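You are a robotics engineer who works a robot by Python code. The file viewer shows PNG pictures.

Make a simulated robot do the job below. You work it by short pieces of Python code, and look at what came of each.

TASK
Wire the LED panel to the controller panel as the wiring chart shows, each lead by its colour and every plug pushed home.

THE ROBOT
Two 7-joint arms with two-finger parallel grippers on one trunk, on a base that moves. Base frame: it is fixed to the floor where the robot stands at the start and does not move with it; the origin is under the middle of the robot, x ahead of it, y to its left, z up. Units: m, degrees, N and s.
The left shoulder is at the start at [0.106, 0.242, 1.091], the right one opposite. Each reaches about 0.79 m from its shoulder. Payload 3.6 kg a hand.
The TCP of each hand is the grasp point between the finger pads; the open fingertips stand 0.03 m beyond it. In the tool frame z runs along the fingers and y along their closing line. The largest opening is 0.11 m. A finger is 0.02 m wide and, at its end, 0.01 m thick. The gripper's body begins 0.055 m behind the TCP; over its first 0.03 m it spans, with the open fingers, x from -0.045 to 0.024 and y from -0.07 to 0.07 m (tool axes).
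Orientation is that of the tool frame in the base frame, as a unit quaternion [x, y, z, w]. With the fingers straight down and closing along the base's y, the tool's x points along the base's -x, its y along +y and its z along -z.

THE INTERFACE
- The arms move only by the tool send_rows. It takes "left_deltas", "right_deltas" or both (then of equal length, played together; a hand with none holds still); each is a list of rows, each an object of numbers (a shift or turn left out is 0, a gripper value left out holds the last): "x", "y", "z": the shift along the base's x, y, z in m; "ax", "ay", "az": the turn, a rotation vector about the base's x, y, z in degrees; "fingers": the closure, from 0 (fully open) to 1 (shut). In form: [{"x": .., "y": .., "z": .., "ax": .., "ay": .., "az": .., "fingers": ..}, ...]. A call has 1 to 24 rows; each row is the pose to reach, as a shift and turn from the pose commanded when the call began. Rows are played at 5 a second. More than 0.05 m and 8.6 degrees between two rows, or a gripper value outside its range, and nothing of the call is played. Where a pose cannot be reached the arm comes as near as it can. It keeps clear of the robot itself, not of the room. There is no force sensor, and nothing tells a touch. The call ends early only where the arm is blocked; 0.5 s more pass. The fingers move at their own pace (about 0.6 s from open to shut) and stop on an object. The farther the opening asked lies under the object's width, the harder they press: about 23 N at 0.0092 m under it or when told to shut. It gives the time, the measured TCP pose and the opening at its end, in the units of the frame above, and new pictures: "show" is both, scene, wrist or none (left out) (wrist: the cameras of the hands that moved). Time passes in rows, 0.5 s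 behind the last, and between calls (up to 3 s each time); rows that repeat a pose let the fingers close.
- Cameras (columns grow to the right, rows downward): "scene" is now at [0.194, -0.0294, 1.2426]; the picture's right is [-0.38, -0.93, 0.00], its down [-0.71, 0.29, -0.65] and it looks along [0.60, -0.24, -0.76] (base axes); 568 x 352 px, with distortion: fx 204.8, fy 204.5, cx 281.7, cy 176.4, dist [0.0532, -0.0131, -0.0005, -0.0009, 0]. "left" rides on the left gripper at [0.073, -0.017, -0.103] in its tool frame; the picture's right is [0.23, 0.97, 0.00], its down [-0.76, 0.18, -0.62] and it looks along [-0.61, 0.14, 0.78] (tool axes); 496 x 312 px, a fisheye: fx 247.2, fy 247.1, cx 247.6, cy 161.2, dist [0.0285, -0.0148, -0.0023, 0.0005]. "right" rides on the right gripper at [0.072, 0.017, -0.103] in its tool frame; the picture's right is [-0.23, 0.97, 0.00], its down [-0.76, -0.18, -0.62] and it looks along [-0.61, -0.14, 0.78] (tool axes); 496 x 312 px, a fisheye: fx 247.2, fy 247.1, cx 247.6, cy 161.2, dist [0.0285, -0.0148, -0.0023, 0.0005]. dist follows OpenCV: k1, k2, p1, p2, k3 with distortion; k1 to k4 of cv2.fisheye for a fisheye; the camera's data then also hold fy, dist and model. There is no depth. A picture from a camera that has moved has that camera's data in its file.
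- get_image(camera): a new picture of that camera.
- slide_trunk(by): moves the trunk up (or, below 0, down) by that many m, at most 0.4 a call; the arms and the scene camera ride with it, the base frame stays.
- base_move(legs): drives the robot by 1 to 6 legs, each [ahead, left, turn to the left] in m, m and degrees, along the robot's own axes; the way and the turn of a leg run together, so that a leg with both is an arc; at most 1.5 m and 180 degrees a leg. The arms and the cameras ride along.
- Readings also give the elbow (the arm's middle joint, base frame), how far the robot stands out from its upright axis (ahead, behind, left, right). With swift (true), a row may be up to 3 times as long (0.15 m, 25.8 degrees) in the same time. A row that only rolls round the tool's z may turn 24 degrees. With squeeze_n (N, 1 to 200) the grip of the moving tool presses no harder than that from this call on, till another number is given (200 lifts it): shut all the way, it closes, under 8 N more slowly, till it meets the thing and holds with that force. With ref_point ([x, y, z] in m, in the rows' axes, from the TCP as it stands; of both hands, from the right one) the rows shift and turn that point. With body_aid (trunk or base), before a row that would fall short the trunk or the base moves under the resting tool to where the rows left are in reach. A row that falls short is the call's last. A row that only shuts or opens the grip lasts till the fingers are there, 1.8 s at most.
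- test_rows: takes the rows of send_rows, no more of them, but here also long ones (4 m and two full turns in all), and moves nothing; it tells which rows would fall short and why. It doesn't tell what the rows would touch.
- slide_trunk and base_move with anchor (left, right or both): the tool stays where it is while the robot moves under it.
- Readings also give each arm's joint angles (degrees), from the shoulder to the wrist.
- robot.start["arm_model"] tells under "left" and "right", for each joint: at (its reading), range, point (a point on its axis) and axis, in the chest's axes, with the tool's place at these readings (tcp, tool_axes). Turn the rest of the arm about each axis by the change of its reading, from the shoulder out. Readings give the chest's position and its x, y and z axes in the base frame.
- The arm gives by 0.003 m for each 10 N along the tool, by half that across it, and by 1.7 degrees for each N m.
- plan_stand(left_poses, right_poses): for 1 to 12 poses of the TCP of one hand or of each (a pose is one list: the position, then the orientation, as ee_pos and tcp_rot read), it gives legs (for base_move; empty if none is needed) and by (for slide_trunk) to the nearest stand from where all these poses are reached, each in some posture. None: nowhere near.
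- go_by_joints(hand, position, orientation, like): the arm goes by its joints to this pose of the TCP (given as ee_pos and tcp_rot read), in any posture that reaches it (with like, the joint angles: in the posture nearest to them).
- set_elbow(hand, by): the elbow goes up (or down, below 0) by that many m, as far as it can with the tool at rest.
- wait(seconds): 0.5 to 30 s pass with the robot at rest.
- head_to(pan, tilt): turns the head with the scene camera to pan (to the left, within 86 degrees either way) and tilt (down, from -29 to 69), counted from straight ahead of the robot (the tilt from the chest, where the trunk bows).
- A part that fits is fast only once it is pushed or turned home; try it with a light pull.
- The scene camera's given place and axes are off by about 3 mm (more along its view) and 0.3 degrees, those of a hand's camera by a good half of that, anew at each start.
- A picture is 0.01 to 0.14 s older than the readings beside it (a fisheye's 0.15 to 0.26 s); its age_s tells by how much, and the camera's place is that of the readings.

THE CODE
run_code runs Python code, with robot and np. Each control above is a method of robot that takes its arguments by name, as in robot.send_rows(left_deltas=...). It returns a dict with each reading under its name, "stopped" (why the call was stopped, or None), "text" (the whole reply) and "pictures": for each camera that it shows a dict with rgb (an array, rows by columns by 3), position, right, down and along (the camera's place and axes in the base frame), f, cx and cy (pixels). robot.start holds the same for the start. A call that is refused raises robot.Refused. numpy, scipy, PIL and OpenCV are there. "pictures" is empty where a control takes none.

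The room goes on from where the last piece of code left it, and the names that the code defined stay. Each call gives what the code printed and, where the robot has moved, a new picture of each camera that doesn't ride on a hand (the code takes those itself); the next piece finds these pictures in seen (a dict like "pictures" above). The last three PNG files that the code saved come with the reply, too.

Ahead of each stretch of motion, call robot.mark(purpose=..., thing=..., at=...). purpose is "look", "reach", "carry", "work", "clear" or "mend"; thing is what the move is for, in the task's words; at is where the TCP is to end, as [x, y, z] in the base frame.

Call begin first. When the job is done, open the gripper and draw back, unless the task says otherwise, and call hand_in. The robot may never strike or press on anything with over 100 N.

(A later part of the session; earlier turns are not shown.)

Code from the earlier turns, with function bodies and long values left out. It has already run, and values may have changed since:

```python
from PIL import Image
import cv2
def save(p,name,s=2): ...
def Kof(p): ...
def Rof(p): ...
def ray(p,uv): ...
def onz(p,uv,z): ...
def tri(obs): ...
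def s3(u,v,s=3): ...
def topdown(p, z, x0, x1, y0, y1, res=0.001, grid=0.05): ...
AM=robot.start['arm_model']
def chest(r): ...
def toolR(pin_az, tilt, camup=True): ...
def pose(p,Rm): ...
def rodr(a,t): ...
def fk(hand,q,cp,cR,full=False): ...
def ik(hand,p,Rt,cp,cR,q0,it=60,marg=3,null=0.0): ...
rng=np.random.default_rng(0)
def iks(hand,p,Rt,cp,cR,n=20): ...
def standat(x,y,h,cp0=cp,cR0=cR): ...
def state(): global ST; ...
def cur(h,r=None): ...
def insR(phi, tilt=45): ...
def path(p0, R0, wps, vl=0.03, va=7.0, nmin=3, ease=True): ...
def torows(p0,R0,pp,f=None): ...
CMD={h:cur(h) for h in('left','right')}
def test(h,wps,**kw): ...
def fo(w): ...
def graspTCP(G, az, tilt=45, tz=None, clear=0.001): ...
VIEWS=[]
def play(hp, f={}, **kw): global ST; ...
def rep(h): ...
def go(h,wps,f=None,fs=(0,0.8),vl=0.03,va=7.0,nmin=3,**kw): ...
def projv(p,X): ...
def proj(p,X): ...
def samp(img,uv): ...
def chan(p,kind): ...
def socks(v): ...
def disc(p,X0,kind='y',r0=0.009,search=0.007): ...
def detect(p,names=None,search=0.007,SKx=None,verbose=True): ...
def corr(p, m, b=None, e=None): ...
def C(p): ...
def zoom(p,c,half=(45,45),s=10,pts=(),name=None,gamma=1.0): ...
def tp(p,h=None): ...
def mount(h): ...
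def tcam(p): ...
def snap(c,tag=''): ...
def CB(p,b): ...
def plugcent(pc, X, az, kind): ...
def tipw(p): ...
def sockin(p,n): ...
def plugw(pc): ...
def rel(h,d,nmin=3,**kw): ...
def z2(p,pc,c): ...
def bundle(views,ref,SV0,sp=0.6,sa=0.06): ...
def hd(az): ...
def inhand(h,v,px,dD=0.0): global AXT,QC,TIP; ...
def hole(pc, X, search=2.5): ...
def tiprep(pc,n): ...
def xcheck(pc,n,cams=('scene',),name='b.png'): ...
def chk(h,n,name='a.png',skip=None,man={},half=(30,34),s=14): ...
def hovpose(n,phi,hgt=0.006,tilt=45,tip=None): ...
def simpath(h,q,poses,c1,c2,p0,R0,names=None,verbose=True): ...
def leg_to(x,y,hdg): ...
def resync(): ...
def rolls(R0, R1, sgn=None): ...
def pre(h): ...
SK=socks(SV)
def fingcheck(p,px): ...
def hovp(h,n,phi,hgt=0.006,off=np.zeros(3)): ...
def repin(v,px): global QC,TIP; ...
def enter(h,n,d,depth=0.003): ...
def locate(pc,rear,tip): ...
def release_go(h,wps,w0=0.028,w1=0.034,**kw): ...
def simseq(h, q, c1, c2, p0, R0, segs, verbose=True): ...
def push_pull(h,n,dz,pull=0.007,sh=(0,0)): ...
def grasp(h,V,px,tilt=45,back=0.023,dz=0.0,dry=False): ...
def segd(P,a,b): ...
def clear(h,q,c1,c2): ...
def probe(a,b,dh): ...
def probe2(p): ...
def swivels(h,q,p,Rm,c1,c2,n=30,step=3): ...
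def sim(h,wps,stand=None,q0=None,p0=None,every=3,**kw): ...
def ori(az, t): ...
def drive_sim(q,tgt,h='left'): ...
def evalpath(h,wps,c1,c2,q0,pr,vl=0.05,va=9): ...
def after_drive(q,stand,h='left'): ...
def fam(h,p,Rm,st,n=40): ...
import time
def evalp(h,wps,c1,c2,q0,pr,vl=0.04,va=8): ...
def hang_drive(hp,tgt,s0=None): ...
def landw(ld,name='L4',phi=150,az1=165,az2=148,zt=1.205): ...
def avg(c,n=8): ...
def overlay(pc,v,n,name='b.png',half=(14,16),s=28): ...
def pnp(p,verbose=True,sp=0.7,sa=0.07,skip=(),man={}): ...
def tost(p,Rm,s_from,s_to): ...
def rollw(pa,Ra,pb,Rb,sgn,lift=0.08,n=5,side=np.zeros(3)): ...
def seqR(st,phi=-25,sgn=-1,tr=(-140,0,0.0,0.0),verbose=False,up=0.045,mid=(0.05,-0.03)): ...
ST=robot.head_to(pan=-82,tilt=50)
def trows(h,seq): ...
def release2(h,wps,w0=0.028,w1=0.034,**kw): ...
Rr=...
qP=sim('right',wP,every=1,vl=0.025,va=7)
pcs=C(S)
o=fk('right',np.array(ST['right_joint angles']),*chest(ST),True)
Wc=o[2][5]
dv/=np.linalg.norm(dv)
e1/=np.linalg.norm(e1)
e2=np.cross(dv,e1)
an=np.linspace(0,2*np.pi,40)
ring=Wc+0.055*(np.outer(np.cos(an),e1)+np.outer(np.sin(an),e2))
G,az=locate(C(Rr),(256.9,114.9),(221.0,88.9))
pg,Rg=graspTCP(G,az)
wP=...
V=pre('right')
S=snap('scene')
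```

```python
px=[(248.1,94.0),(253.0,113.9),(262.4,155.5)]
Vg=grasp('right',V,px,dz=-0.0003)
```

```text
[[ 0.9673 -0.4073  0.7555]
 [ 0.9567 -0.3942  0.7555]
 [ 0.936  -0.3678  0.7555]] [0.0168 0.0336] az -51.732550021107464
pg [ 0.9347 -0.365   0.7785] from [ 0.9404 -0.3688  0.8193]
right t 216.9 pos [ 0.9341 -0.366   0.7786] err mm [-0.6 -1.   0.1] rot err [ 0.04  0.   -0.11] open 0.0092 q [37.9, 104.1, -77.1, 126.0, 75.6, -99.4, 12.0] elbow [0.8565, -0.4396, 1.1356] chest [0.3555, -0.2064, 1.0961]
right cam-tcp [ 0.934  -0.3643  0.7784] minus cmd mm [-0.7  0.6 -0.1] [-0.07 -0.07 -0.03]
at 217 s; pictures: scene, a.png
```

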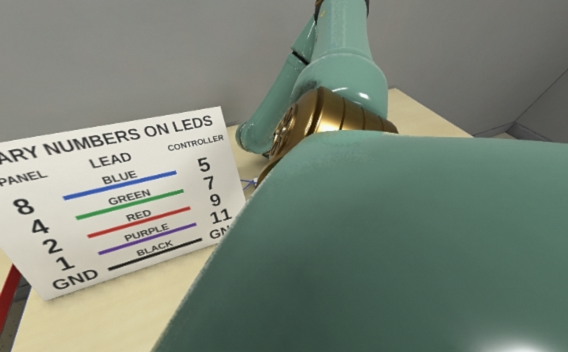

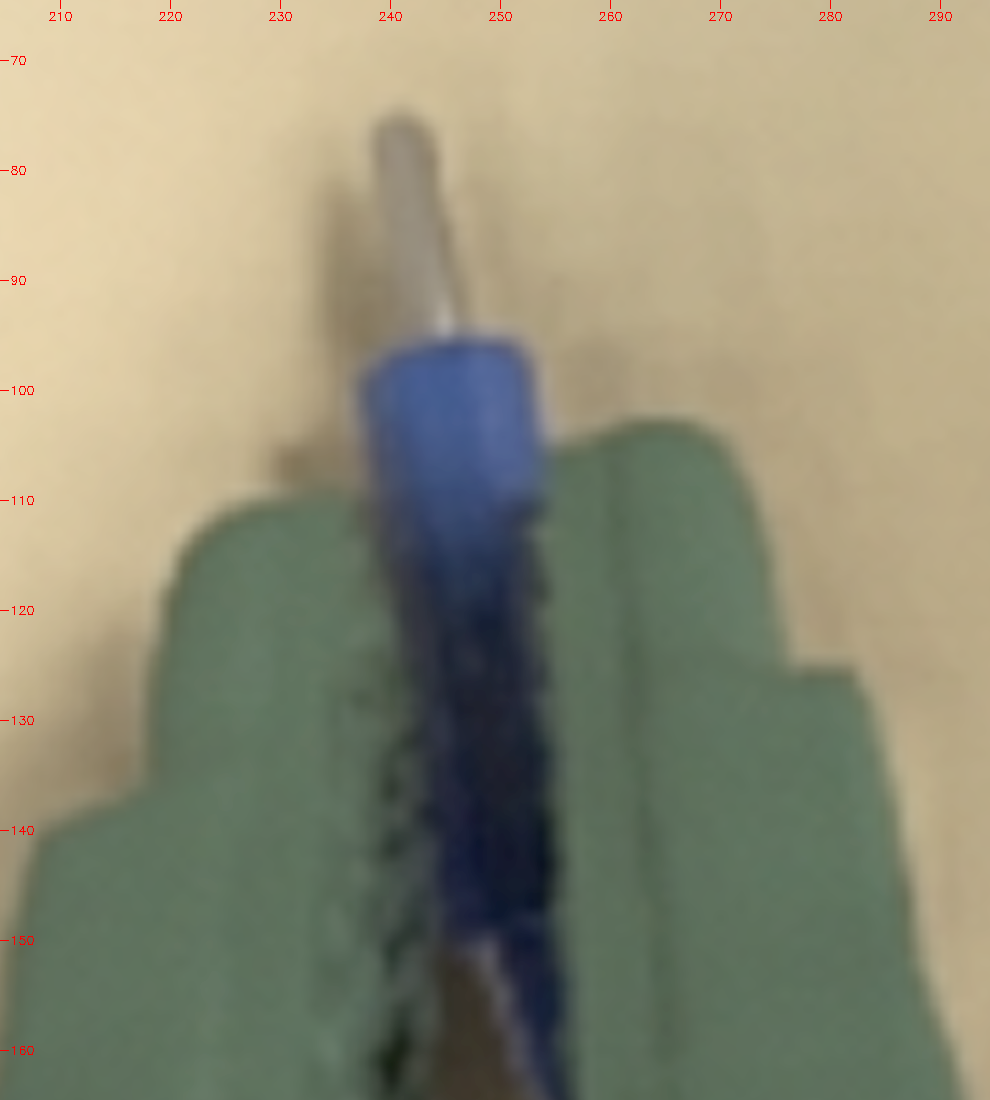

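```python
inhand('right',Vg,[(241.0,75.0),(244.8,98.0),(252.0,149.3)],0.0)
s0=ST['robot x, y, heading']; c1,c2=chest(ST); qr=np.array(ST['right_joint angles']); pg,Rg=CMD['right']
L8t=SK['L8']+[0,0,0.045]
def shoulder(st): return np.array([st[0],st[1],0])+rodr([0,0,1],np.radians(st[2]))@[0.106,-0.242,1.092]
t0=time.time(); res=[]; fails={}
while time.time()-t0<50:
    P=np.array([rng.uniform(0.92,1.0),rng.uniform(-0.40,-0.31),rng.uniform(1.0,1.1)]); azc=rng.uniform(-170,-90); tc=rng.uniform(-45,0)
    w1=[(pg+[0.008,-0.01,0.04],ori(-56,36)),(pg+[0.02,-0.015,0.14],ori(-52+(azc+52)*0.4,45+(tc-45)*0.5)),(P,ori(azc,tc))]
    me,mc,mm,q,mj=evalp('right',w1,c1,c2,qr,(pg,Rg))
    if me>0.003 or mc<0.03 or mm<4: fails['lift']=fails.get('lift',0)+1; continue
    for k in range(4):
        st=(rng.uniform(-0.1,0.02),rng.uniform(-0.36,-0.2),rng.uniform(40,64)); pr=tost(P,ori(azc,tc),s0,st)
        if np.linalg.norm(pr[0]-L8t)>0.36: continue
        phi=rng.uniform(180,200); h5=hovp('right','C5',phi,0.007)
        w2=[(h5[0]+[0,-0.005,0.07],h5[1]),h5,hovp('right','C5',phi,-0.024)]
        a,b=standat(*st); me2,mc2,mm2,q2,mj2=evalp('right',w2,a,b,q,pr)
        if me2>0.003: fails['ins']=fails.get('ins',0)+1; continue
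        res.append((min(mm,mm2),max(mj,mj2),P,azc,tc,st,phi,q,q2,pr[0],fk('right',q2,a,b,True)[2][3]))
print(len(res),fails); res.sort(key=lambda r:-(min(r[0],14)-r[1]*0.3))
for r in res[:14]: print(round(r[0]),round(r[1]),r[2].round(2),round(r[3]),round(r[4]),np.round(r[5],2),round(r[6]),r[7].round(0),r[8].round(0),r[9].round(2),r[10].round(2))
```

```text
tool [[ 0.0217  0.0002  0.0539]
 [ 0.0098  0.0001  0.042 ]
 [-0.014  -0.0009  0.0181]] len [0.0168 0.0337] axis [0.7057 0.0208 0.7082] z [0.7557 0.7557 0.7557]
248 {'lift': 1712, 'ins': 234}
12 34 [ 1.   -0.31  1.03] -121 -6 [-0.1  -0.35 51.52] 197 [ 47. 135. -54. 101. 151. -82.   1.] [ 14.  94. -33. 121.  39. -64. 116.] [ 0.57 -0.53  1.03] [ 0.42 -0.6   1.1 ]
10 30 [ 1.   -0.31  1.01] -153 -3 [-0.09 -0.28 53.13] 199 [ 39. 137. -53. 102. 151. -78.  31.] [ 52. 107. -81. 124.  24. -48. 119.] [ 0.57 -0.44  1.01] [ 0.39 -0.55  1.14]
9 31 [ 1.   -0.32  1.  ] -118 -11 [-0.06 -0.23 43.07] 196 [ 53. 134. -60. 104. 146. -74.  -4.] [ 47. 101. -73. 128.  27. -54. 116.] [ 0.57 -0.5   1.  ] [ 0.39 -0.57  1.12]
7 30 [ 0.96 -0.32  1.02] -107 -6 [-0.1  -0.22 44.25] 193 [ 53. 140. -58. 111. 149. -80. -11.] [ 44. 101. -68. 121.  30. -50. 114.] [ 0.5  -0.47  1.02] [ 0.36 -0.54  1.13]
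7 32 [ 1.   -0.36  1.01] -127 -4 [-0.07 -0.23 54.77] 199 [ 49. 137. -61. 100. 150. -82.   2.] [  87.  120. -113.  126.   23.  -42.  102.] [ 0.59 -0.41  1.01] [ 0.35 -0.55  1.12]
7 32 [ 1.   -0.31  1.01] -153 -3 [-0.08 -0.23 57.1 ] 197 [ 39. 137. -53. 102. 151. -78.  31.] [  86.  123. -113.  124.   23.  -40.  102.] [ 0.59 -0.33  1.01] [ 0.33 -0.54  1.12]
9 38 [ 1.   -0.36  1.  ] -108 -8 [-0.08 -0.33 55.13] 197 [ 56. 136. -65. 101. 149. -80. -19.] [ 50. 103. -76. 126.  30. -59. 124.] [ 0.58 -0.5   1.  ] [ 0.42 -0.57  1.13]
6 30 [ 0.98 -0.35  1.04] -121 -1 [-0.1  -0.32 63.33] 199 [ 47. 140. -56. 100. 155. -88.  -1.] [  75.  116. -104.  124.   24.  -47.  117.] [ 0.57 -0.4   1.04] [ 0.39 -0.56  1.14]
7 34 [ 0.98 -0.31  1.02] -138 -9 [-0.05 -0.21 40.02] 187 [ 47. 140. -56. 108. 147. -72.  17.] [ 24.  97. -48. 128.  34. -66. 123.] [ 0.55 -0.51  1.02] [ 0.4  -0.55  1.11]
5 26 [ 0.93 -0.31  1.01] -114 -4 [-0.07 -0.22 55.73] 191 [ 52. 142. -57. 118. 147. -77.   1.] [  83.  120. -111.  127.   24.  -49.  113.] [ 0.53 -0.33  1.01] [ 0.35 -0.53  1.13]
5 29 [ 0.93 -0.32  1.02] -96 -2 [-0.04 -0.3  48.4 ] 200 [ 52. 141. -55. 115. 150. -83. -16.] [ 44. 100. -70. 131.  28. -61. 120.] [ 0.54 -0.49  1.02] [ 0.44 -0.59  1.12]
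6 30 [ 1.   -0.31  1.03] -121 -6 [-0.09 -0.24 60.38] 193 [ 47. 135. -54. 101. 151. -82.   1.] [  88.  125. -115.  124.   26.  -44.  105.] [ 0.59 -0.31  1.03] [ 0.33 -0.53  1.12]
6 33 [ 0.99 -0.39  1.01] -136 -4 [-0.07 -0.28 52.22] 194 [ 52. 141. -66. 102. 150. -79.   6.] [ 51. 105. -80. 129.  27. -59. 126.] [ 0.57 -0.52  1.01] [ 0.42 -0.56  1.14]
5 28 [ 0.93 -0.32  1.01] -105 -5 [-0.09 -0.3  62.01] 194 [ 54. 142. -59. 116. 148. -78. -10.] [  75.  116. -105.  125.   26.  -51.  120.] [ 0.53 -0.36  1.01] [ 0.38 -0.55  1.14]
at 217 s; pictures: none, as the robot has not moved
```

```python
def drive_poses(tgt,n=8):
    l=leg_to(*tgt); x0,y0,h0=ST['robot x, y, heading']; pos=np.array([x0,y0,0.]); hh=h0; out=[]
    for k in range(n):
        pos=pos+rodr([0,0,1],np.radians(hh+l[2]/n/2))@[l[0]/n,l[1]/n,0]; hh+=l[2]/n; out.append((pos[0],pos[1],hh))
    return out
t0=time.time(); res=[]; fails={}
while time.time()-t0<55:
    P=np.array([rng.uniform(0.93,1.0),rng.uniform(-0.40,-0.31),rng.uniform(0.99,1.03)]); azc=rng.uniform(-160,-95); tc=rng.uniform(-14,0)
    w1=[(pg+[0.008,-0.01,0.04],ori(-56,36)),(pg+[0.02,-0.005,0.13],ori(-52+(azc+52)*0.45,45+(tc-45)*0.55)),(P,ori(azc,tc))]
    me,mc,mm,q,mj=evalp('right',w1,c1,c2,qr,(pg,Rg))
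    if me>0.003 or mc<0.03 or mm<5: fails['lift']=fails.get('lift',0)+1; continue
    for k in range(5):
        st=(rng.uniform(-0.08,0.05),rng.uniform(-0.2,0.02),rng.uniform(15,50)); pr=tost(P,ori(azc,tc),s0,st)
        if np.linalg.norm(pr[0]-L8t)>0.35: continue
        dc=min(clear('right',q,*standat(*s)) for s in drive_poses(st)[:5])
        if dc<0.045: continue
        phi=rng.uniform(185,200); h5=hovp('right','C5',phi,0.007)
        w2=[(h5[0]+[0,-0.005,0.07],h5[1]),h5,hovp('right','C5',phi,-0.024)]
        a,b=standat(*st); me2,mc2,mm2,q2,mj2=evalp('right',w2,a,b,q,pr)
        if me2>0.003: fails['ins']=fails.get('ins',0)+1; continue
        res.append((min(mm,mm2),max(mj,mj2),P,azc,tc,st,phi,q,q2,pr[0],fk('right',q2,a,b,True)[2][3],dc))
print(len(res),fails); res.sort(key=lambda r:-(min(r[0],12)-r[1]*0.5))
for r in res[:14]: print(round(r[0]),round(r[1]),r[2].round(2),round(r[3]),round(r[4]),np.round(r[5],2),round(r[6]),r[7].round(0),r[8].round(0),r[9].round(2),r[10].round(2),round(r[11],3))
```

```text
1132 {'lift': 777, 'ins': 411}
12 10 [ 0.99 -0.32  1.  ] -110 -4 [-0.07  0.02 43.32] 197 [ 50. 133. -56. 103. 148. -83.  -7.] [  82.  125. -113.  102.  106.   -3.  -10.] [ 0.55 -0.25  1.  ] [ 0.25 -0.38  1.14] 0.078
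9 10 [ 0.98 -0.32  1.01] -117 -11 [-0.06  0.01 43.04] 198 [ 55. 138. -60. 106. 148. -76.  -6.] [  81.  125. -113.  105.  105.   -2.  -10.] [ 0.55 -0.26  1.01] [ 0.26 -0.39  1.14] 0.091
10 12 [ 0.99 -0.38  1.  ] -105 -6 [-0.07  0.   43.34] 200 [ 57. 137. -66. 101. 149. -83. -22.] [  81.  124. -112.  104.  113.   -3.  -17.] [ 0.53 -0.32  1.  ] [ 0.26 -0.4   1.14] 0.138
8 10 [ 1.   -0.31  1.  ] -113 -7 [-0.05  0.02 43.94] 199 [ 50. 133. -56. 102. 147. -80.  -5.] [  92.  131. -116.  104.  111.  -10.  -18.] [ 0.58 -0.24  1.  ] [ 0.24 -0.39  1.12] 0.069
13 17 [ 1.   -0.32  1.02] -104 -8 [-0.06  0.   35.46] 199 [ 52. 134. -57. 101. 151. -83. -16.] [ 29. 114. -75. 106. 110.  18.  -8.] [ 0.52 -0.35  1.02] [ 0.32 -0.39  1.19] 0.116
10 16 [ 0.99 -0.32  1.02] -152 0 [-0.08 -0.03 41.77] 198 [ 40. 137. -54. 100. 153. -82.  31.] [  91.  121. -113.  107.   57.  -15.   43.] [ 0.53 -0.32  1.02] [ 0.24 -0.44  1.11] 0.077
11 18 [ 0.98 -0.33  1.  ] -115 -2 [ 0.02  0.02 32.98] 198 [ 50. 136. -57. 106. 148. -83.  -2.] [  95.  127. -117.  118.   58.  -17.   34.] [ 0.56 -0.36  1.  ] [ 0.24 -0.44  1.1 ] 0.102
10 15 [ 0.97 -0.31  1.01] -134 -1 [-0.07 -0.   40.86] 197 [ 45. 137. -53. 108. 150. -81.  19.] [  90.  122. -113.  106.   63.  -13.   35.] [ 0.52 -0.28  1.01] [ 0.24 -0.42  1.11] 0.067
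8 12 [ 0.95 -0.32  1.01] -96 -3 [-0.08  0.01 47.25] 197 [ 52. 139. -56. 112. 149. -84. -18.] [  88.  129. -116.  101.  111.   -6.  -15.] [ 0.52 -0.21  1.01] [ 0.24 -0.38  1.13] 0.071
7 12 [ 0.99 -0.37  1.03] -109 -11 [-0.07  0.01 46.86] 195 [ 58. 140. -64.  99. 154. -83. -22.] [  80.  127. -115.  102.  113.    0.  -15.] [ 0.55 -0.27  1.03] [ 0.26 -0.37  1.15] 0.123
9 14 [ 0.99 -0.38  1.02] -97 -2 [-0.07 -0.01 38.82] 200 [ 54. 138. -62.  99. 152. -89. -27.] [ 49. 115. -91. 105. 109.  11.  -9.] [ 0.49 -0.38  1.02] [ 0.3  -0.4   1.18] 0.164
8 13 [ 0.99 -0.36  1.01] -124 -9 [-0.05  0.02 41.88] 198 [ 55. 139. -64. 103. 149. -78.  -4.] [  75.  125. -111.  106.   99.    3.   -5.] [ 0.55 -0.31  1.01] [ 0.27 -0.39  1.16] 0.114
5 8 [ 0.99 -0.39  1.01] -122 -10 [-0.07  0.02 48.71] 198 [ 58. 141. -68. 102. 150. -78. -10.] [  99.  136. -118.   98.  116.  -18.  -23.] [ 0.55 -0.25  1.01] [ 0.22 -0.37  1.09] 0.117
12 21 [ 0.99 -0.33  1.  ] -109 -2 [ 0.    0.01 35.04] 199 [ 50. 133. -57. 102. 148. -84.  -8.] [  94.  127. -116.  117.   59.  -16.   33.] [ 0.58 -0.36  1.  ] [ 0.24 -0.44  1.11] 0.109
at 217 s; pictures: none, as the robot has not moved
```

```python
def evalq(h,wps,c1,c2,q0,pr,vl=0.04,va=8):
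    q=np.array(q0,float); rg=np.array(AM[h]['range']); me=0;mm=99;mj=0;m6=999; ps=[pr]+wps
    for (a,Ra),(b,Rb) in zip(ps[:-1],ps[1:]):
        rv=cv2.Rodrigues(Rb@Ra.T)[0].ravel(); n=int(max(np.linalg.norm(b-a)/vl,np.degrees(np.linalg.norm(rv))/va))+1
        for s in np.linspace(0,1,n+1)[1:]:
            qn,e=ik(h,a+(b-a)*s,cv2.Rodrigues(rv*s)[0]@Ra,c1,c2,q,it=8,marg=1); mj=max(mj,np.abs(qn-q).max()); q=qn; me=max(me,e); mm=min(mm,np.minimum(q-rg[:,0],rg[:,1]-q).min()); m6=min(m6,abs(q[5]))
            if me>0.005: return me,0,0,q,mj
    return me,m6,mm,q,mj
t0=time.time(); res=[]; fails={}
while time.time()-t0<55:
    P=np.array([rng.uniform(0.95,1.0),rng.uniform(-0.36,-0.31),rng.uniform(0.99,1.02)]); azc=rng.uniform(-165,-110); tc=rng.uniform(-6,12)
    w1=[(pg+[0.008,-0.01,0.04],ori(-56,36)),(pg+[0.02,-0.005,0.13],ori(-52+(azc+52)*0.45,45+(tc-45)*0.55)),(P,ori(azc,tc))]
    me,mc,mm,q,mj=evalp('right',w1,c1,c2,qr,(pg,Rg))
    if me>0.003 or mc<0.03 or mm<6: fails['lift']=fails.get('lift',0)+1; continue
    for k in range(8):
        st=(rng.uniform(-0.1,0.02),rng.uniform(-0.36,-0.12),rng.uniform(30,60)); pr=tost(P,ori(azc,tc),s0,st)
        if np.linalg.norm(pr[0]-L8t)>0.34: continue
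        phi=rng.uniform(178,198); h5=hovp('right','C5',phi,0.007); tm=rng.uniform(-30,-8); am=phi+rng.uniform(-25,10)
        w2=[(h5[0]+[0,-0.02,0.11],ori(am,tm)),(h5[0]+[0,0,0.04],h5[1]),h5,hovp('right','C5',phi,-0.024)]
        a,b=standat(*st); me2,m6,mm2,q2,mj2=evalq('right',w2,a,b,q,pr)
        if me2>0.003: fails['ins']=fails.get('ins',0)+1; continue
        res.append((min(mm,mm2),max(mj,mj2),P,azc,tc,st,phi,q,q2,pr[0],m6,am,tm))
print(len(res),fails); res.sort(key=lambda r:-(min(r[0],10)-r[1]*0.7+min(r[10],45)*0.4))
for r in res[:14]: print(round(r[0]),round(r[1]),'m6',round(r[10]),r[2].round(2),round(r[3]),round(r[4]),np.round(r[5],2),round(r[6]),'mid',round(r[11]),round(r[12]),r[7].round(0),r[8].round(0),r[9].round(2))
```

```text
1579 {'lift': 137, 'ins': 744}
9 18 m6 33 [ 0.96 -0.31  1.01] -132 10 [-0.07 -0.13 39.96] 195 mid 172 -29 [ 38. 134. -49. 103. 155. -93.  23.] [ 52. 108. -82. 122.  17. -37. 112.] [ 0.51 -0.42  1.01]
9 23 m6 43 [ 0.99 -0.31  1.  ] -116 11 [-0.04 -0.19 37.72] 195 mid 184 -26 [ 36. 128. -46.  97. 150. -97.  10.] [ 30. 101. -57. 130.  24. -54. 118.] [ 0.56 -0.51  1.  ]
12 23 m6 39 [ 0.99 -0.31  1.  ] -116 11 [-0.08 -0.3  54.58] 192 mid 202 -22 [ 36. 128. -46.  97. 150. -97.  10.] [ 43. 106. -73. 126.  29. -58. 129.] [ 0.58 -0.43  1.  ]
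1 14 m6 49 [ 0.96 -0.33  1.  ] -119 3 [-0.02 -0.15 56.69] 184 mid 160 -27 [ 47. 137. -56. 108. 148. -86.   5.] [ 101.  143. -124.  133.   27.  -50.   95.] [ 0.62 -0.28  1.  ]
1 14 m6 46 [ 0.97 -0.33  0.99] -147 -5 [-0.01 -0.23 59.74] 196 mid 176 -28 [ 48. 140. -60. 112. 145. -72.  27.] [ 101.  140. -125.  136.   25.  -47.   90.] [ 0.63 -0.32  0.99]
7 21 m6 41 [ 0.99 -0.32  1.  ] -153 6 [-0.05 -0.32 50.77] 198 mid 206 -21 [ 37. 133. -53.  97. 156. -88.  33.] [ 26. 100. -52. 131.  31. -65. 127.] [ 0.6  -0.52  1.  ]
10 23 m6 37 [ 0.97 -0.31  0.99] -144 9 [-0.08 -0.21 48.45] 191 mid 201 -23 [ 37. 134. -51. 104. 154. -89.  31.] [ 57. 108. -86. 126.  25. -52. 122.] [ 0.54 -0.41  0.99]
8 22 m6 39 [ 0.98 -0.31  1.  ] -160 -3 [-0.04 -0.18 37.5 ] 197 mid 203 -19 [ 41. 139. -55. 107. 149. -75.  39.] [ 44. 102. -70. 128.  23. -49. 112.] [ 0.54 -0.5   1.  ]
9 22 m6 36 [ 0.99 -0.32  1.01] -136 6 [-0.03 -0.14 37.18] 195 mid 197 -21 [ 38. 132. -50.  97. 154. -91.  22.] [ 56. 105. -84. 129.  20. -46. 112.] [ 0.56 -0.48  1.01]
10 21 m6 33 [ 0.98 -0.32  0.99] -147 6 [-0.04 -0.15 36.84] 192 mid 172 -9 [ 39. 133. -53. 102. 152. -86.  31.] [ 36. 105. -66. 129.  20. -49. 121.] [ 0.54 -0.47  0.99]
1 15 m6 44 [ 0.96 -0.32  1.01] -117 -4 [-0.   -0.18 55.27] 195 mid 179 -24 [ 51. 139. -57. 111. 148. -80.   1.] [ 105.  143. -125.  136.   29.  -45.   80.] [ 0.63 -0.31  1.01]
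1 16 m6 50 [ 1.   -0.31  1.02] -134 -3 [-0.01 -0.13 52.76] 183 mid 166 -25 [ 44. 135. -53. 101. 150. -82.  16.] [  97.  137. -124.  135.   23.  -52.  103.] [ 0.66 -0.29  1.02]
12 24 m6 36 [ 0.98 -0.33  1.  ] -123 9 [-0.08 -0.24 49.85] 191 mid 199 -22 [ 40. 132. -51. 101. 151. -93.  12.] [ 48. 106. -78. 127.  26. -55. 126.] [ 0.56 -0.44  1.  ]
11 25 m6 39 [ 0.99 -0.32  0.99] -139 8 [-0.07 -0.25 48.22] 190 mid 196 -17 [ 37. 130. -50.  97. 153. -92.  25.] [ 33. 104. -62. 128.  29. -60. 129.] [ 0.58 -0.47  0.99]
at 217 s; pictures: none, as the robot has not moved
```

```python
P=np.array([0.985,-0.32,1.0]); azc,tc=-125,10; st5=(-0.065,-0.22,46); phi=194
w1=[(pg+[0.008,-0.01,0.04],ori(-56,36)),(pg+[0.02,-0.005,0.13],ori(-52+(azc+52)*0.45,45+(tc-45)*0.55)),(P,ori(azc,tc))]
q=sim('right',w1,every=2); test('right',w1)
drive_sim(q,st5,'right'); drive_sim(np.array(ST['left_joint angles']),st5,'left')
pr=after_drive(q,st5,'right'); h5=hovp('right','C5',phi,0.007)
w2=[(h5[0]+[0,-0.02,0.11],ori(190,-24)),(h5[0]+[0,0,0.04],h5[1]),h5]
q2=sim('right',w2+[hovp('right','C5',phi,-0.024)],stand=st5,q0=q,p0=pr,every=1,va=6)
print(leg_to(*st5))
```

```text
1 0.0 [ 41. 113. -76. 127.  80. -88.   0.] elb [ 0.83 -0.46  1.18] wr [ 0.87 -0.28  0.96] tcp [ 0.94 -0.37  0.81] cl 0.044
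3 0.0 [ 44. 120. -71. 124.  97. -86.  -5.] elb [ 0.81 -0.47  1.21] wr [ 0.91 -0.28  1.02] tcp [ 0.95 -0.37  0.86] cl 0.053
5 0.0 [ 45. 124. -65. 119. 114. -89.  -5.] elb [ 0.8  -0.48  1.23] wr [ 0.94 -0.29  1.06] tcp [ 0.95 -0.37  0.89] cl 0.085
7 0.0 [ 44. 127. -60. 113. 127. -92.  -2.] elb [ 0.79 -0.47  1.25] wr [ 0.96 -0.29  1.1 ] tcp [ 0.96 -0.37  0.93] cl 0.107
9 0.0 [ 42. 130. -56. 108. 138. -94.   3.] elb [ 0.78 -0.47  1.26] wr [ 0.98 -0.3   1.14] tcp [ 0.97 -0.35  0.96] cl 0.099
11 0.0 [ 39. 131. -51. 102. 148. -94.  10.] elb [ 0.78 -0.46  1.27] wr [ 1.   -0.29  1.17] tcp [ 0.98 -0.33  0.99] cl 0.101
13 0.0001 [ 37. 131. -49.  99. 152. -94.  15.] elb [ 0.78 -0.45  1.27] wr [ 1.   -0.29  1.19] tcp [ 0.98 -0.32  1.  ] cl 0.107
min clear 0.036 max err 0.0001
14 rows: every row is in reach
[ 0.238 -0.282] 60 [ 0.9  -0.36  1.  ] [ 0.69 -0.48  1.27] 0.09 gap 0.205
[ 0.161 -0.274] 57 [ 0.82 -0.39  1.  ] [ 0.6  -0.5   1.27] 0.121 gap 0.282
[ 0.084 -0.261] 53 [ 0.73 -0.42  1.  ] [ 0.51 -0.52  1.27] 0.18 gap 0.357
[ 0.009 -0.243] 50 [ 0.65 -0.44  1.  ] [ 0.41 -0.52  1.27] 0.241 gap 0.431
[-0.065 -0.22 ] 46 [ 0.56 -0.46  1.  ] [ 0.32 -0.53  1.27] 0.306 gap 0.504
[ 0.238 -0.282] 60 [0.19 0.19 0.95] [-0.15  0.15  1.08] 0.493 gap 0.205
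[ 0.161 -0.274] 57 [0.15 0.2  0.95] [-0.19  0.18  1.08] 0.536 gap 0.282
[ 0.084 -0.261] 53 [0.1  0.21 0.95] [-0.24  0.21  1.08] 0.58 gap 0.357
[ 0.009 -0.243] 50 [0.06 0.23 0.95] [-0.29  0.25  1.08] 0.623 gap 0.431
[-0.065 -0.22 ] 46 [0.01 0.25 0.95] [-0.33  0.29  1.08] 0.666 gap 0.504
0 0.0002 [ 37. 131. -48. 100. 152. -93.  16.] elb [ 0.32 -0.53  1.27] wr [ 0.58 -0.44  1.19] tcp [ 0.56 -0.45  1.  ] cl 0.301
1 0.0 [ 37. 131. -47. 102. 150. -89.  20.] elb [ 0.32 -0.52  1.27] wr [ 0.58 -0.42  1.19] tcp [ 0.57 -0.44  1.  ] cl 0.289
2 0.0 [ 37. 131. -45. 104. 147. -83.  24.] elb [ 0.32 -0.52  1.27] wr [ 0.57 -0.41  1.18] tcp [ 0.57 -0.41  0.99] cl 0.274
3 0.0 [ 36. 131. -44. 107. 143. -76.  29.] elb [ 0.33 -0.52  1.27] wr [ 0.57 -0.39  1.18] tcp [ 0.58 -0.39  0.99] cl 0.255
4 0.0 [ 36. 131. -43. 110. 137. -69.  35.] elb [ 0.33 -0.52  1.27] wr [ 0.56 -0.38  1.17] tcp [ 0.59 -0.38  0.98] cl 0.237
5 0.0 [ 35. 131. -43. 113. 131. -62.  41.] elb [ 0.33 -0.52  1.28] wr [ 0.55 -0.37  1.16] tcp [ 0.59 -0.36  0.98] cl 0.222
6 0.0 [ 33. 131. -42. 117. 124. -55.  48.] elb [ 0.33 -0.51  1.28] wr [ 0.54 -0.36  1.15] tcp [ 0.59 -0.35  0.97] cl 0.209
7 0.0001 [ 31. 132. -43. 120. 114. -47.  57.] elb [ 0.33 -0.51  1.28] wr [ 0.53 -0.35  1.14] tcp [ 0.6  -0.34  0.96] cl 0.197
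8 0.0002 [ 28. 133. -43. 124. 101. -39.  68.] elb [ 0.34 -0.5   1.29] wr [ 0.51 -0.35  1.12] tcp [ 0.6  -0.33  0.95] cl 0.189
9 0.0 [ 27. 132. -45. 128.  80. -35.  84.] elb [ 0.34 -0.5   1.28] wr [ 0.5  -0.34  1.1 ] tcp [ 0.6  -0.32  0.94] cl 0.179
10 0.0002 [ 32. 126. -50. 131.  60. -39.  99.] elb [ 0.35 -0.52  1.25] wr [ 0.48 -0.34  1.07] tcp [ 0.6  -0.32  0.92] cl 0.169
11 0.0002 [ 38. 119. -58. 132.  45. -45. 110.] elb [ 0.36 -0.54  1.22] wr [ 0.47 -0.34  1.04] tcp [ 0.6  -0.31  0.89] cl 0.159
12 0.0 [ 42. 115. -65. 132.  34. -49. 116.] elb [ 0.37 -0.54  1.19] wr [ 0.47 -0.34  1.01] tcp [ 0.6  -0.31  0.87] cl 0.149
13 0.0 [ 42. 110. -69. 130.  28. -50. 120.] elb [ 0.38 -0.54  1.17] wr [ 0.47 -0.34  0.98] tcp [ 0.6  -0.31  0.84] cl 0.139
14 0.0 [ 42. 107. -72. 128.  24. -51. 122.] elb [ 0.39 -0.54  1.15] wr [ 0.47 -0.34  0.96] tcp [ 0.6  -0.31  0.82] cl 0.132
15 0.0002 [ 42. 106. -73. 127.  23. -51. 123.] elb [ 0.39 -0.54  1.15] wr [ 0.47 -0.34  0.95] tcp [ 0.6  -0.31  0.81] cl 0.129
min clear 0.129 max err 0.0002
[-0.16462854154053252, 0.3506559737560578, -18.0]
at 217 s; pictures: scene
```

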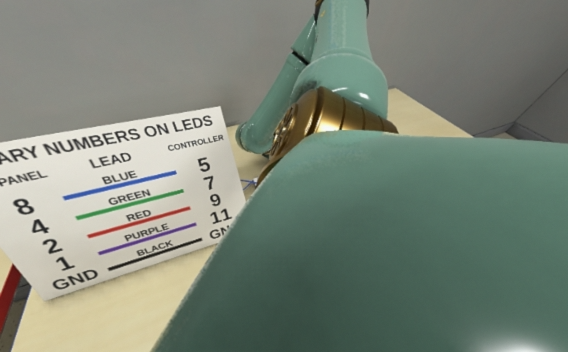

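```python
robot.mark(purpose="carry",thing="second blue plug toward controller socket 5",at=[float(x) for x in P])
go('right',w1,vl=0.028,va=7)
L=snap('left'); Rr=snap('right'); save(Rr,'a.png',3)
pts=[[x,y,0] for x in(-0.5,-0.35,-0.2) for y in(-0.6,-0.4,-0.2,0,0.2,0.4)]
pl_=C(L); ok=[p for p in pts if (np.array(p)-pl_['position'])@pl_['along']>0.1]
zoom(L,(248,156),(248,156),3,projv(pl_,np.array(ok)),'b.png')
```

```text
right t 220.4 pos [ 0.9857 -0.3199  1.0014] err mm [0.7 0.1 1.4] rot err [ 0.34  0.13 -0.15] open 0.0092 q [38.2, 131.4, -49.4, 99.4, 152.6, -94.9, 14.9] elbow [0.7784, -0.4601, 1.2731] chest [0.3559, -0.2062, 1.0956]
left cam-tcp [0.2446 0.1839 0.9513] minus cmd mm [ 0.3 -0.5  0.4] [-0.06  0.01 -0.03]
right cam-tcp [ 0.9849 -0.3208  1.0011] minus cmd mm [-0.1 -0.8  1.1] [ 0.16 -0.01  0.04]
at 221 s; pictures: scene, a.png, b.png
```

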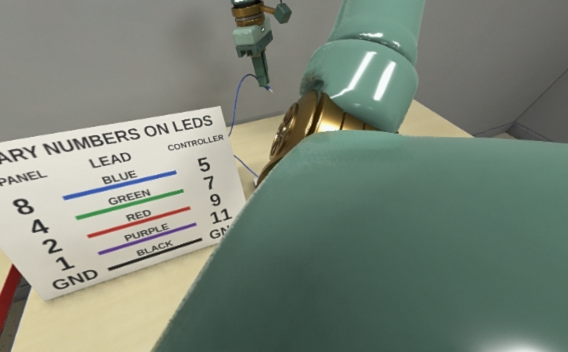

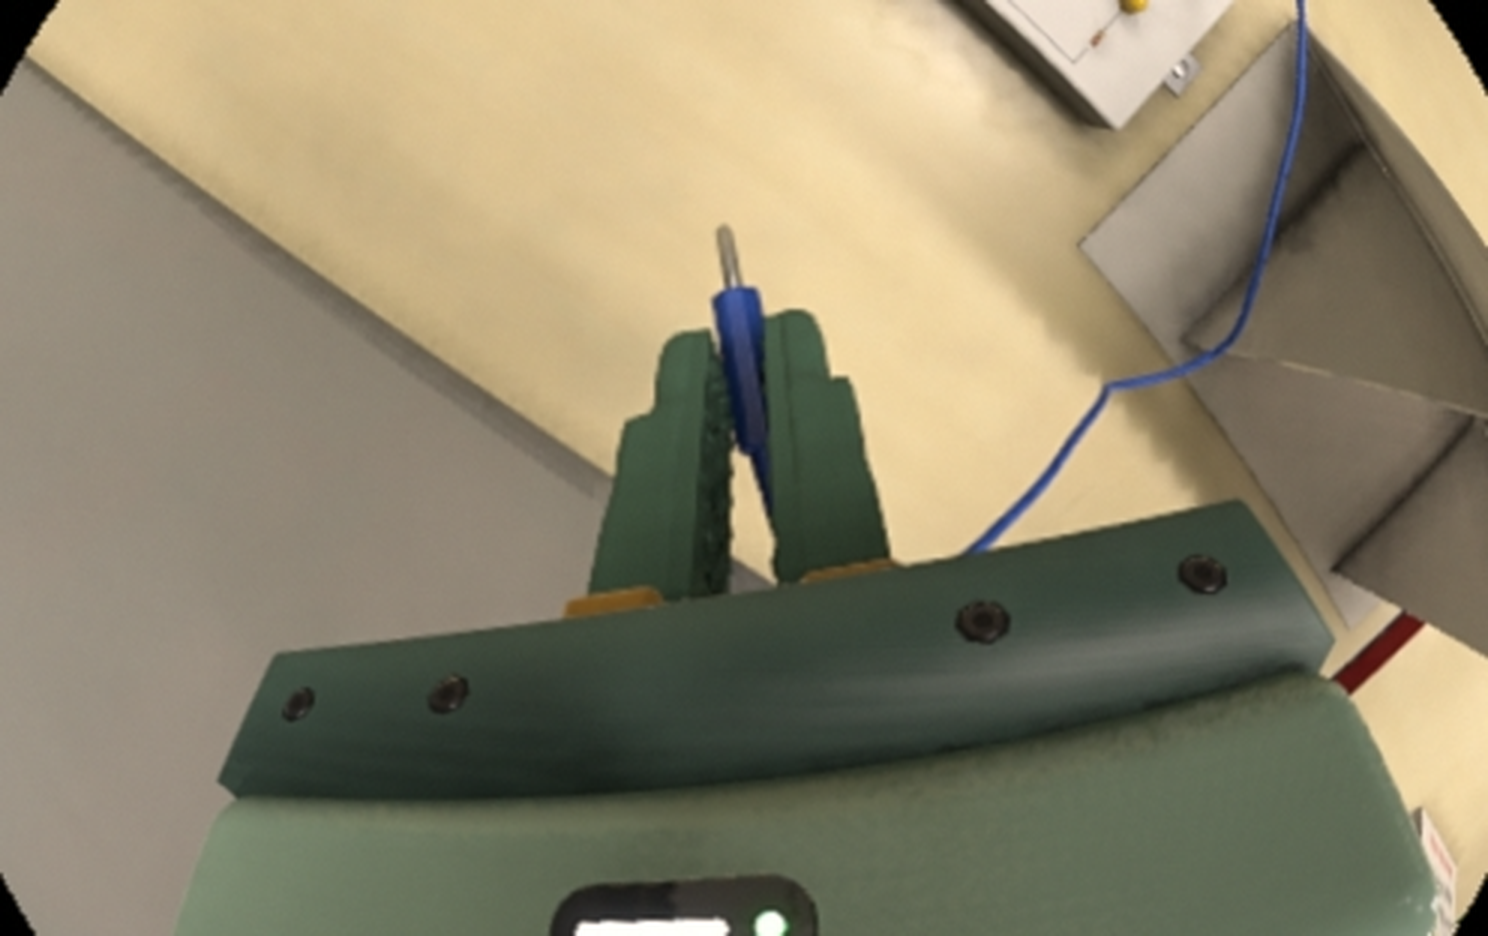

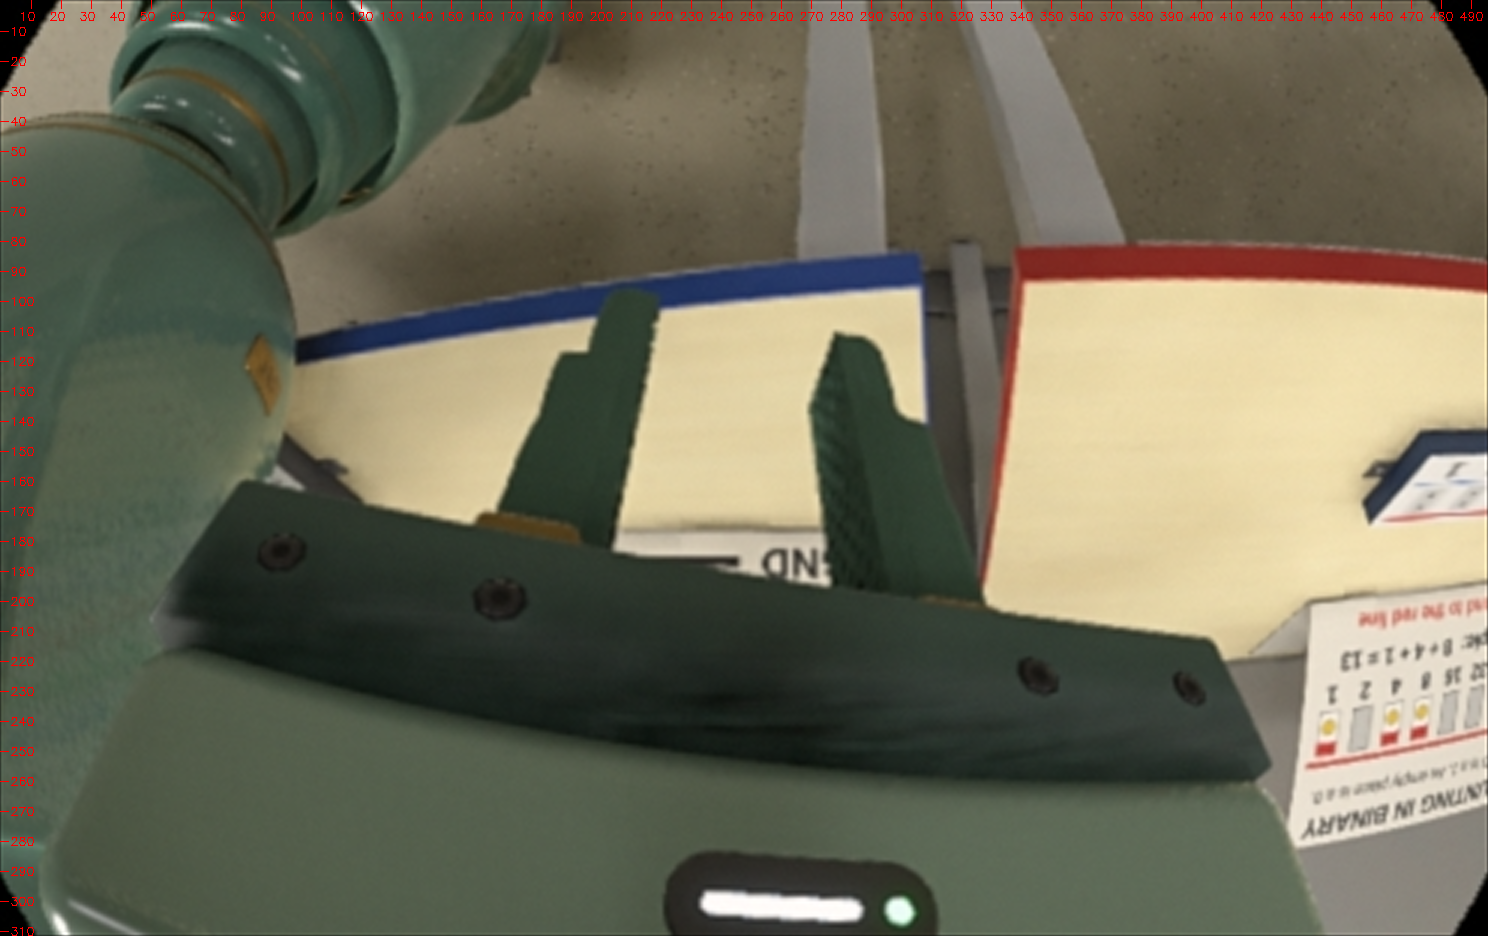

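```python
ring=np.array([[st5[0]+0.42*np.cos(a),st5[1]+0.42*np.sin(a),0] for a in np.radians(np.arange(80,290,10))]+[[-0.45,0.3,0],[-0.45,0.15,0]])
best=[]
for i,x in enumerate(VIEWS):
    try: px_=C(x)
    except Exception: continue
    rr=ring-px_['position']; ca=rr@px_['along']/np.linalg.norm(rr,axis=1); m=ca>0.55
    if m.sum()==0: continue
    uv=projv(px_,ring[m]); H,W=x['rgb'].shape[:2]; inside=(uv[:,0]>0)&(uv[:,0]<W)&(uv[:,1]>0)&(uv[:,1]<(H if x['cam']=='scene' else 170))
    best.append((inside.sum(),i,x['cam'],x['st'].get('t')))
best.sort(reverse=True); print(best[:14])
sel=[];used=set()
for b_ in best:
    key=(b_[2],round((b_[3] or 0)/15))
    if key in used: continue
    used.add(key); sel.append(b_[1])
    if len(sel)==4: break
ims=[]
for i in sel:
    x=VIEWS[i]; px_=C(x); rr=ring-px_['position']; m=rr@px_['along']/np.linalg.norm(rr,axis=1)>0.4
    ims.append(cv2.resize(zoom(x,(x['rgb'].shape[1]//2,x['rgb'].shape[0]//2),(x['rgb'].shape[1]//2,x['rgb'].shape[0]//2),2,projv(px_,ring[m])),(900,560)))
Image.fromarray(np.vstack([np.hstack(ims[:2]),np.hstack(ims[2:])])).save('a.png')
```

```text
[(np.int64(23), 73, 'left', 122.3), (np.int64(17), 33, 'left', 48.4), (np.int64(16), 145, 'right', 208.2), (np.int64(16), 144, 'right', 207.4), (np.int64(16), 143, 'right', 206.0), (np.int64(16), 142, 'right', 204.8), (np.int64(16), 75, 'left', 125.4), (np.int64(15), 35, 'left', 50.2), (np.int64(12), 62, 'left', 103.5), (np.int64(11), 117, 'left', 171.5), (np.int64(11), 55, 'left', 90.0), (np.int64(11), 54, 'left', 90.0), (np.int64(11), 52, 'left', 88.2), (np.int64(10), 120, 'left', 173.8)]
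at 221 s; pictures: a.png
```

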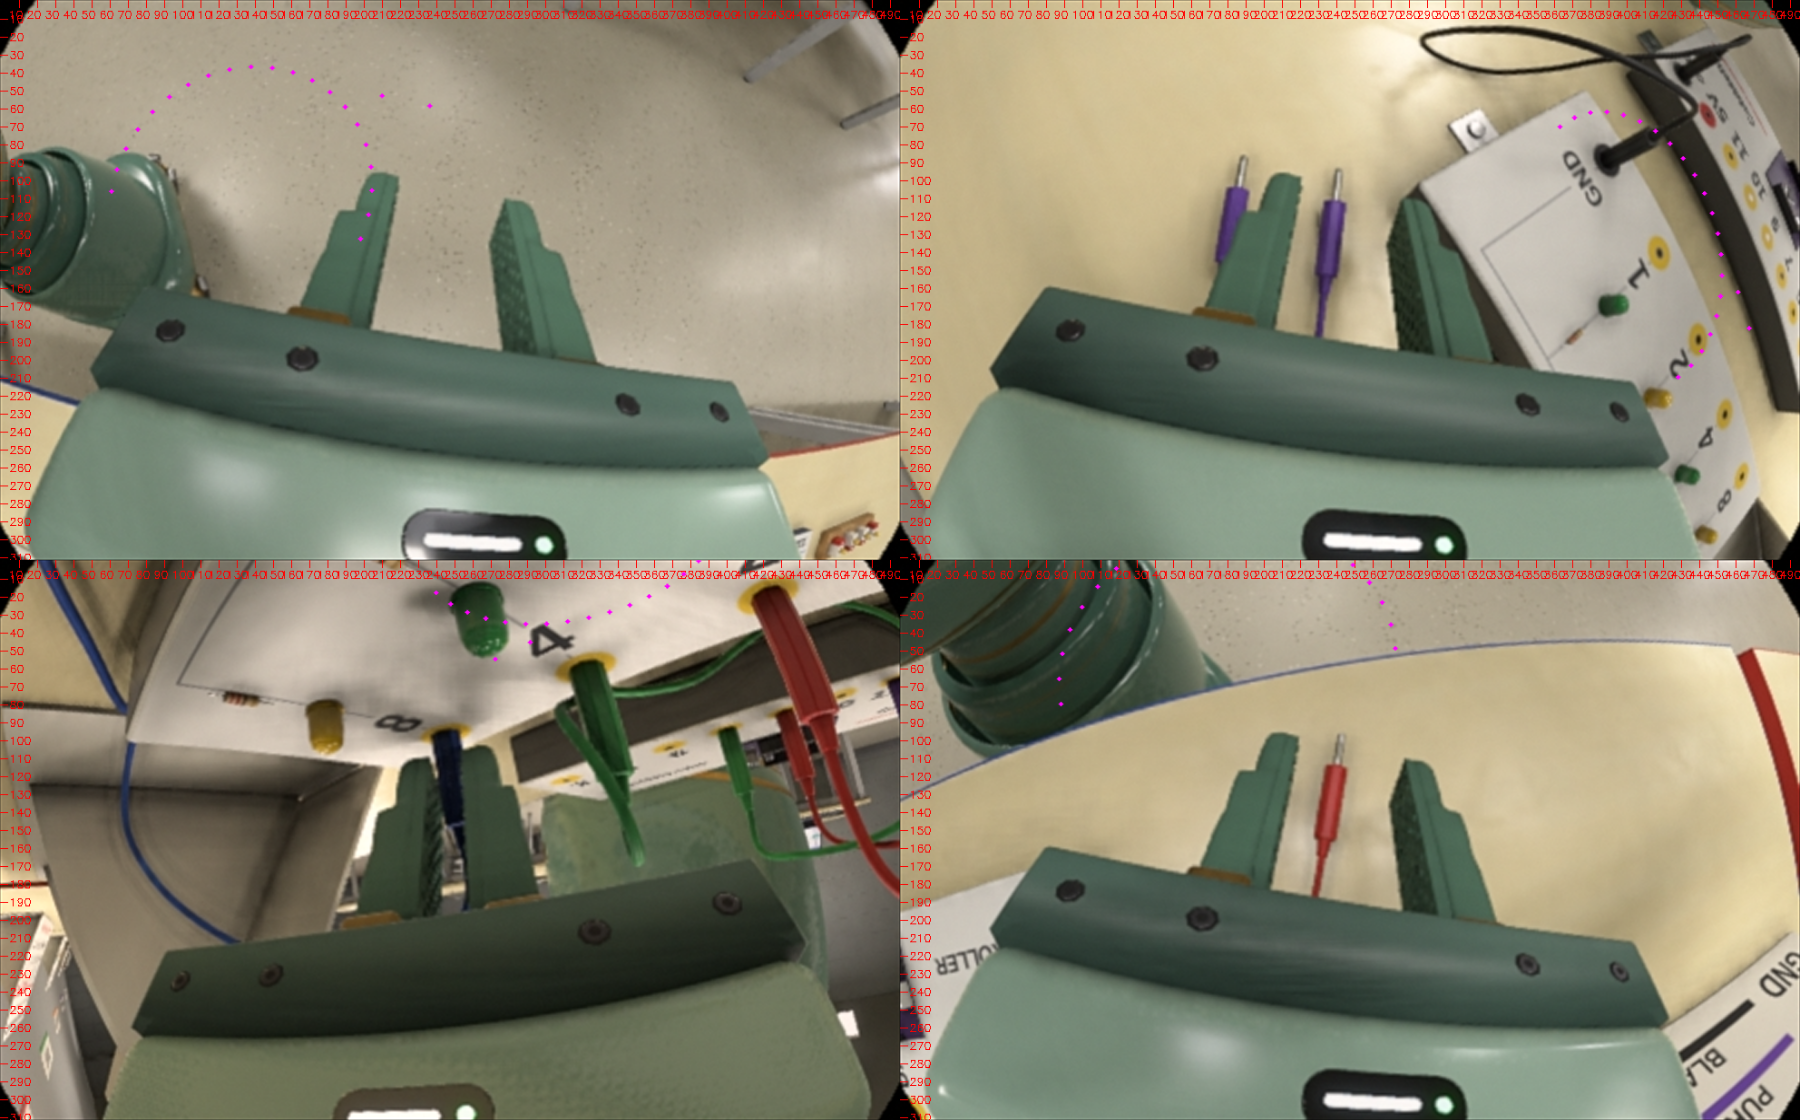

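```python
robot.mark(purpose="carry",thing="second blue plug toward controller socket 5",at=[0.56,-0.46,1.0])
ST=robot.base_move(legs=[leg_to(*st5)]); print(ST['stopped'],ST['robot x, y, heading'],ST['right_ee_pos'],ST['right_joint angles'],ST['right_opening']); resync()
S=snap('scene'); save(S,'a.png',3); Rr=snap('right'); save(Rr,'b.png',3)
q2=sim('right',w2+[hovp('right','C5',phi,-0.024)],every=2,va=6); test('right',w2+[hovp('right','C5',phi,-0.024)],va=6)
```

```text
None [-0.0562, -0.2258, 46.3] [0.5685, -0.4646, 1.0014] [38.2, 131.5, -49.4, 99.5, 152.4, -94.9, 14.9] 0.0092
right cam-tcp [ 0.5688 -0.4623  1.0014] minus cmd mm [ 0.4  1.  -0.1] [0.04 0.   0.04]
1 0.0 [ 38. 132. -47. 103. 150. -89.  20.] elb [ 0.33 -0.53  1.27] wr [ 0.59 -0.43  1.19] tcp [ 0.57 -0.44  1.  ] cl 0.286
3 0.0 [ 38. 131. -45. 109. 142. -76.  30.] elb [ 0.33 -0.53  1.28] wr [ 0.57 -0.4   1.18] tcp [ 0.58 -0.4   0.99] cl 0.253
5 0.0 [ 36. 132. -43. 116. 130. -62.  42.] elb [ 0.34 -0.52  1.28] wr [ 0.55 -0.37  1.16] tcp [ 0.59 -0.36  0.98] cl 0.221
7 0.0001 [ 32. 133. -43. 123. 112. -47.  59.] elb [ 0.34 -0.51  1.29] wr [ 0.53 -0.35  1.14] tcp [ 0.6  -0.34  0.96] cl 0.198
9 0.0 [ 29. 132. -46. 130.  78. -37.  87.] elb [ 0.35 -0.51  1.28] wr [ 0.5  -0.34  1.1 ] tcp [ 0.6  -0.32  0.93] cl 0.179
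11 0.0002 [ 40. 120. -59. 135.  44. -48. 112.] elb [ 0.37 -0.54  1.22] wr [ 0.47 -0.34  1.04] tcp [ 0.6  -0.31  0.89] cl 0.159
13 0.0 [ 43. 110. -70. 132.  27. -53. 122.] elb [ 0.39 -0.55  1.17] wr [ 0.47 -0.34  0.98] tcp [ 0.6  -0.31  0.84] cl 0.139
15 0.0002 [ 43. 106. -74. 130.  22. -54. 126.] elb [ 0.4  -0.54  1.15] wr [ 0.47 -0.34  0.95] tcp [ 0.6  -0.31  0.81] cl 0.129
min clear 0.129 max err 0.0002
16 rows: every row is in reach
at 225 s; pictures: scene, a.png, b.png
```

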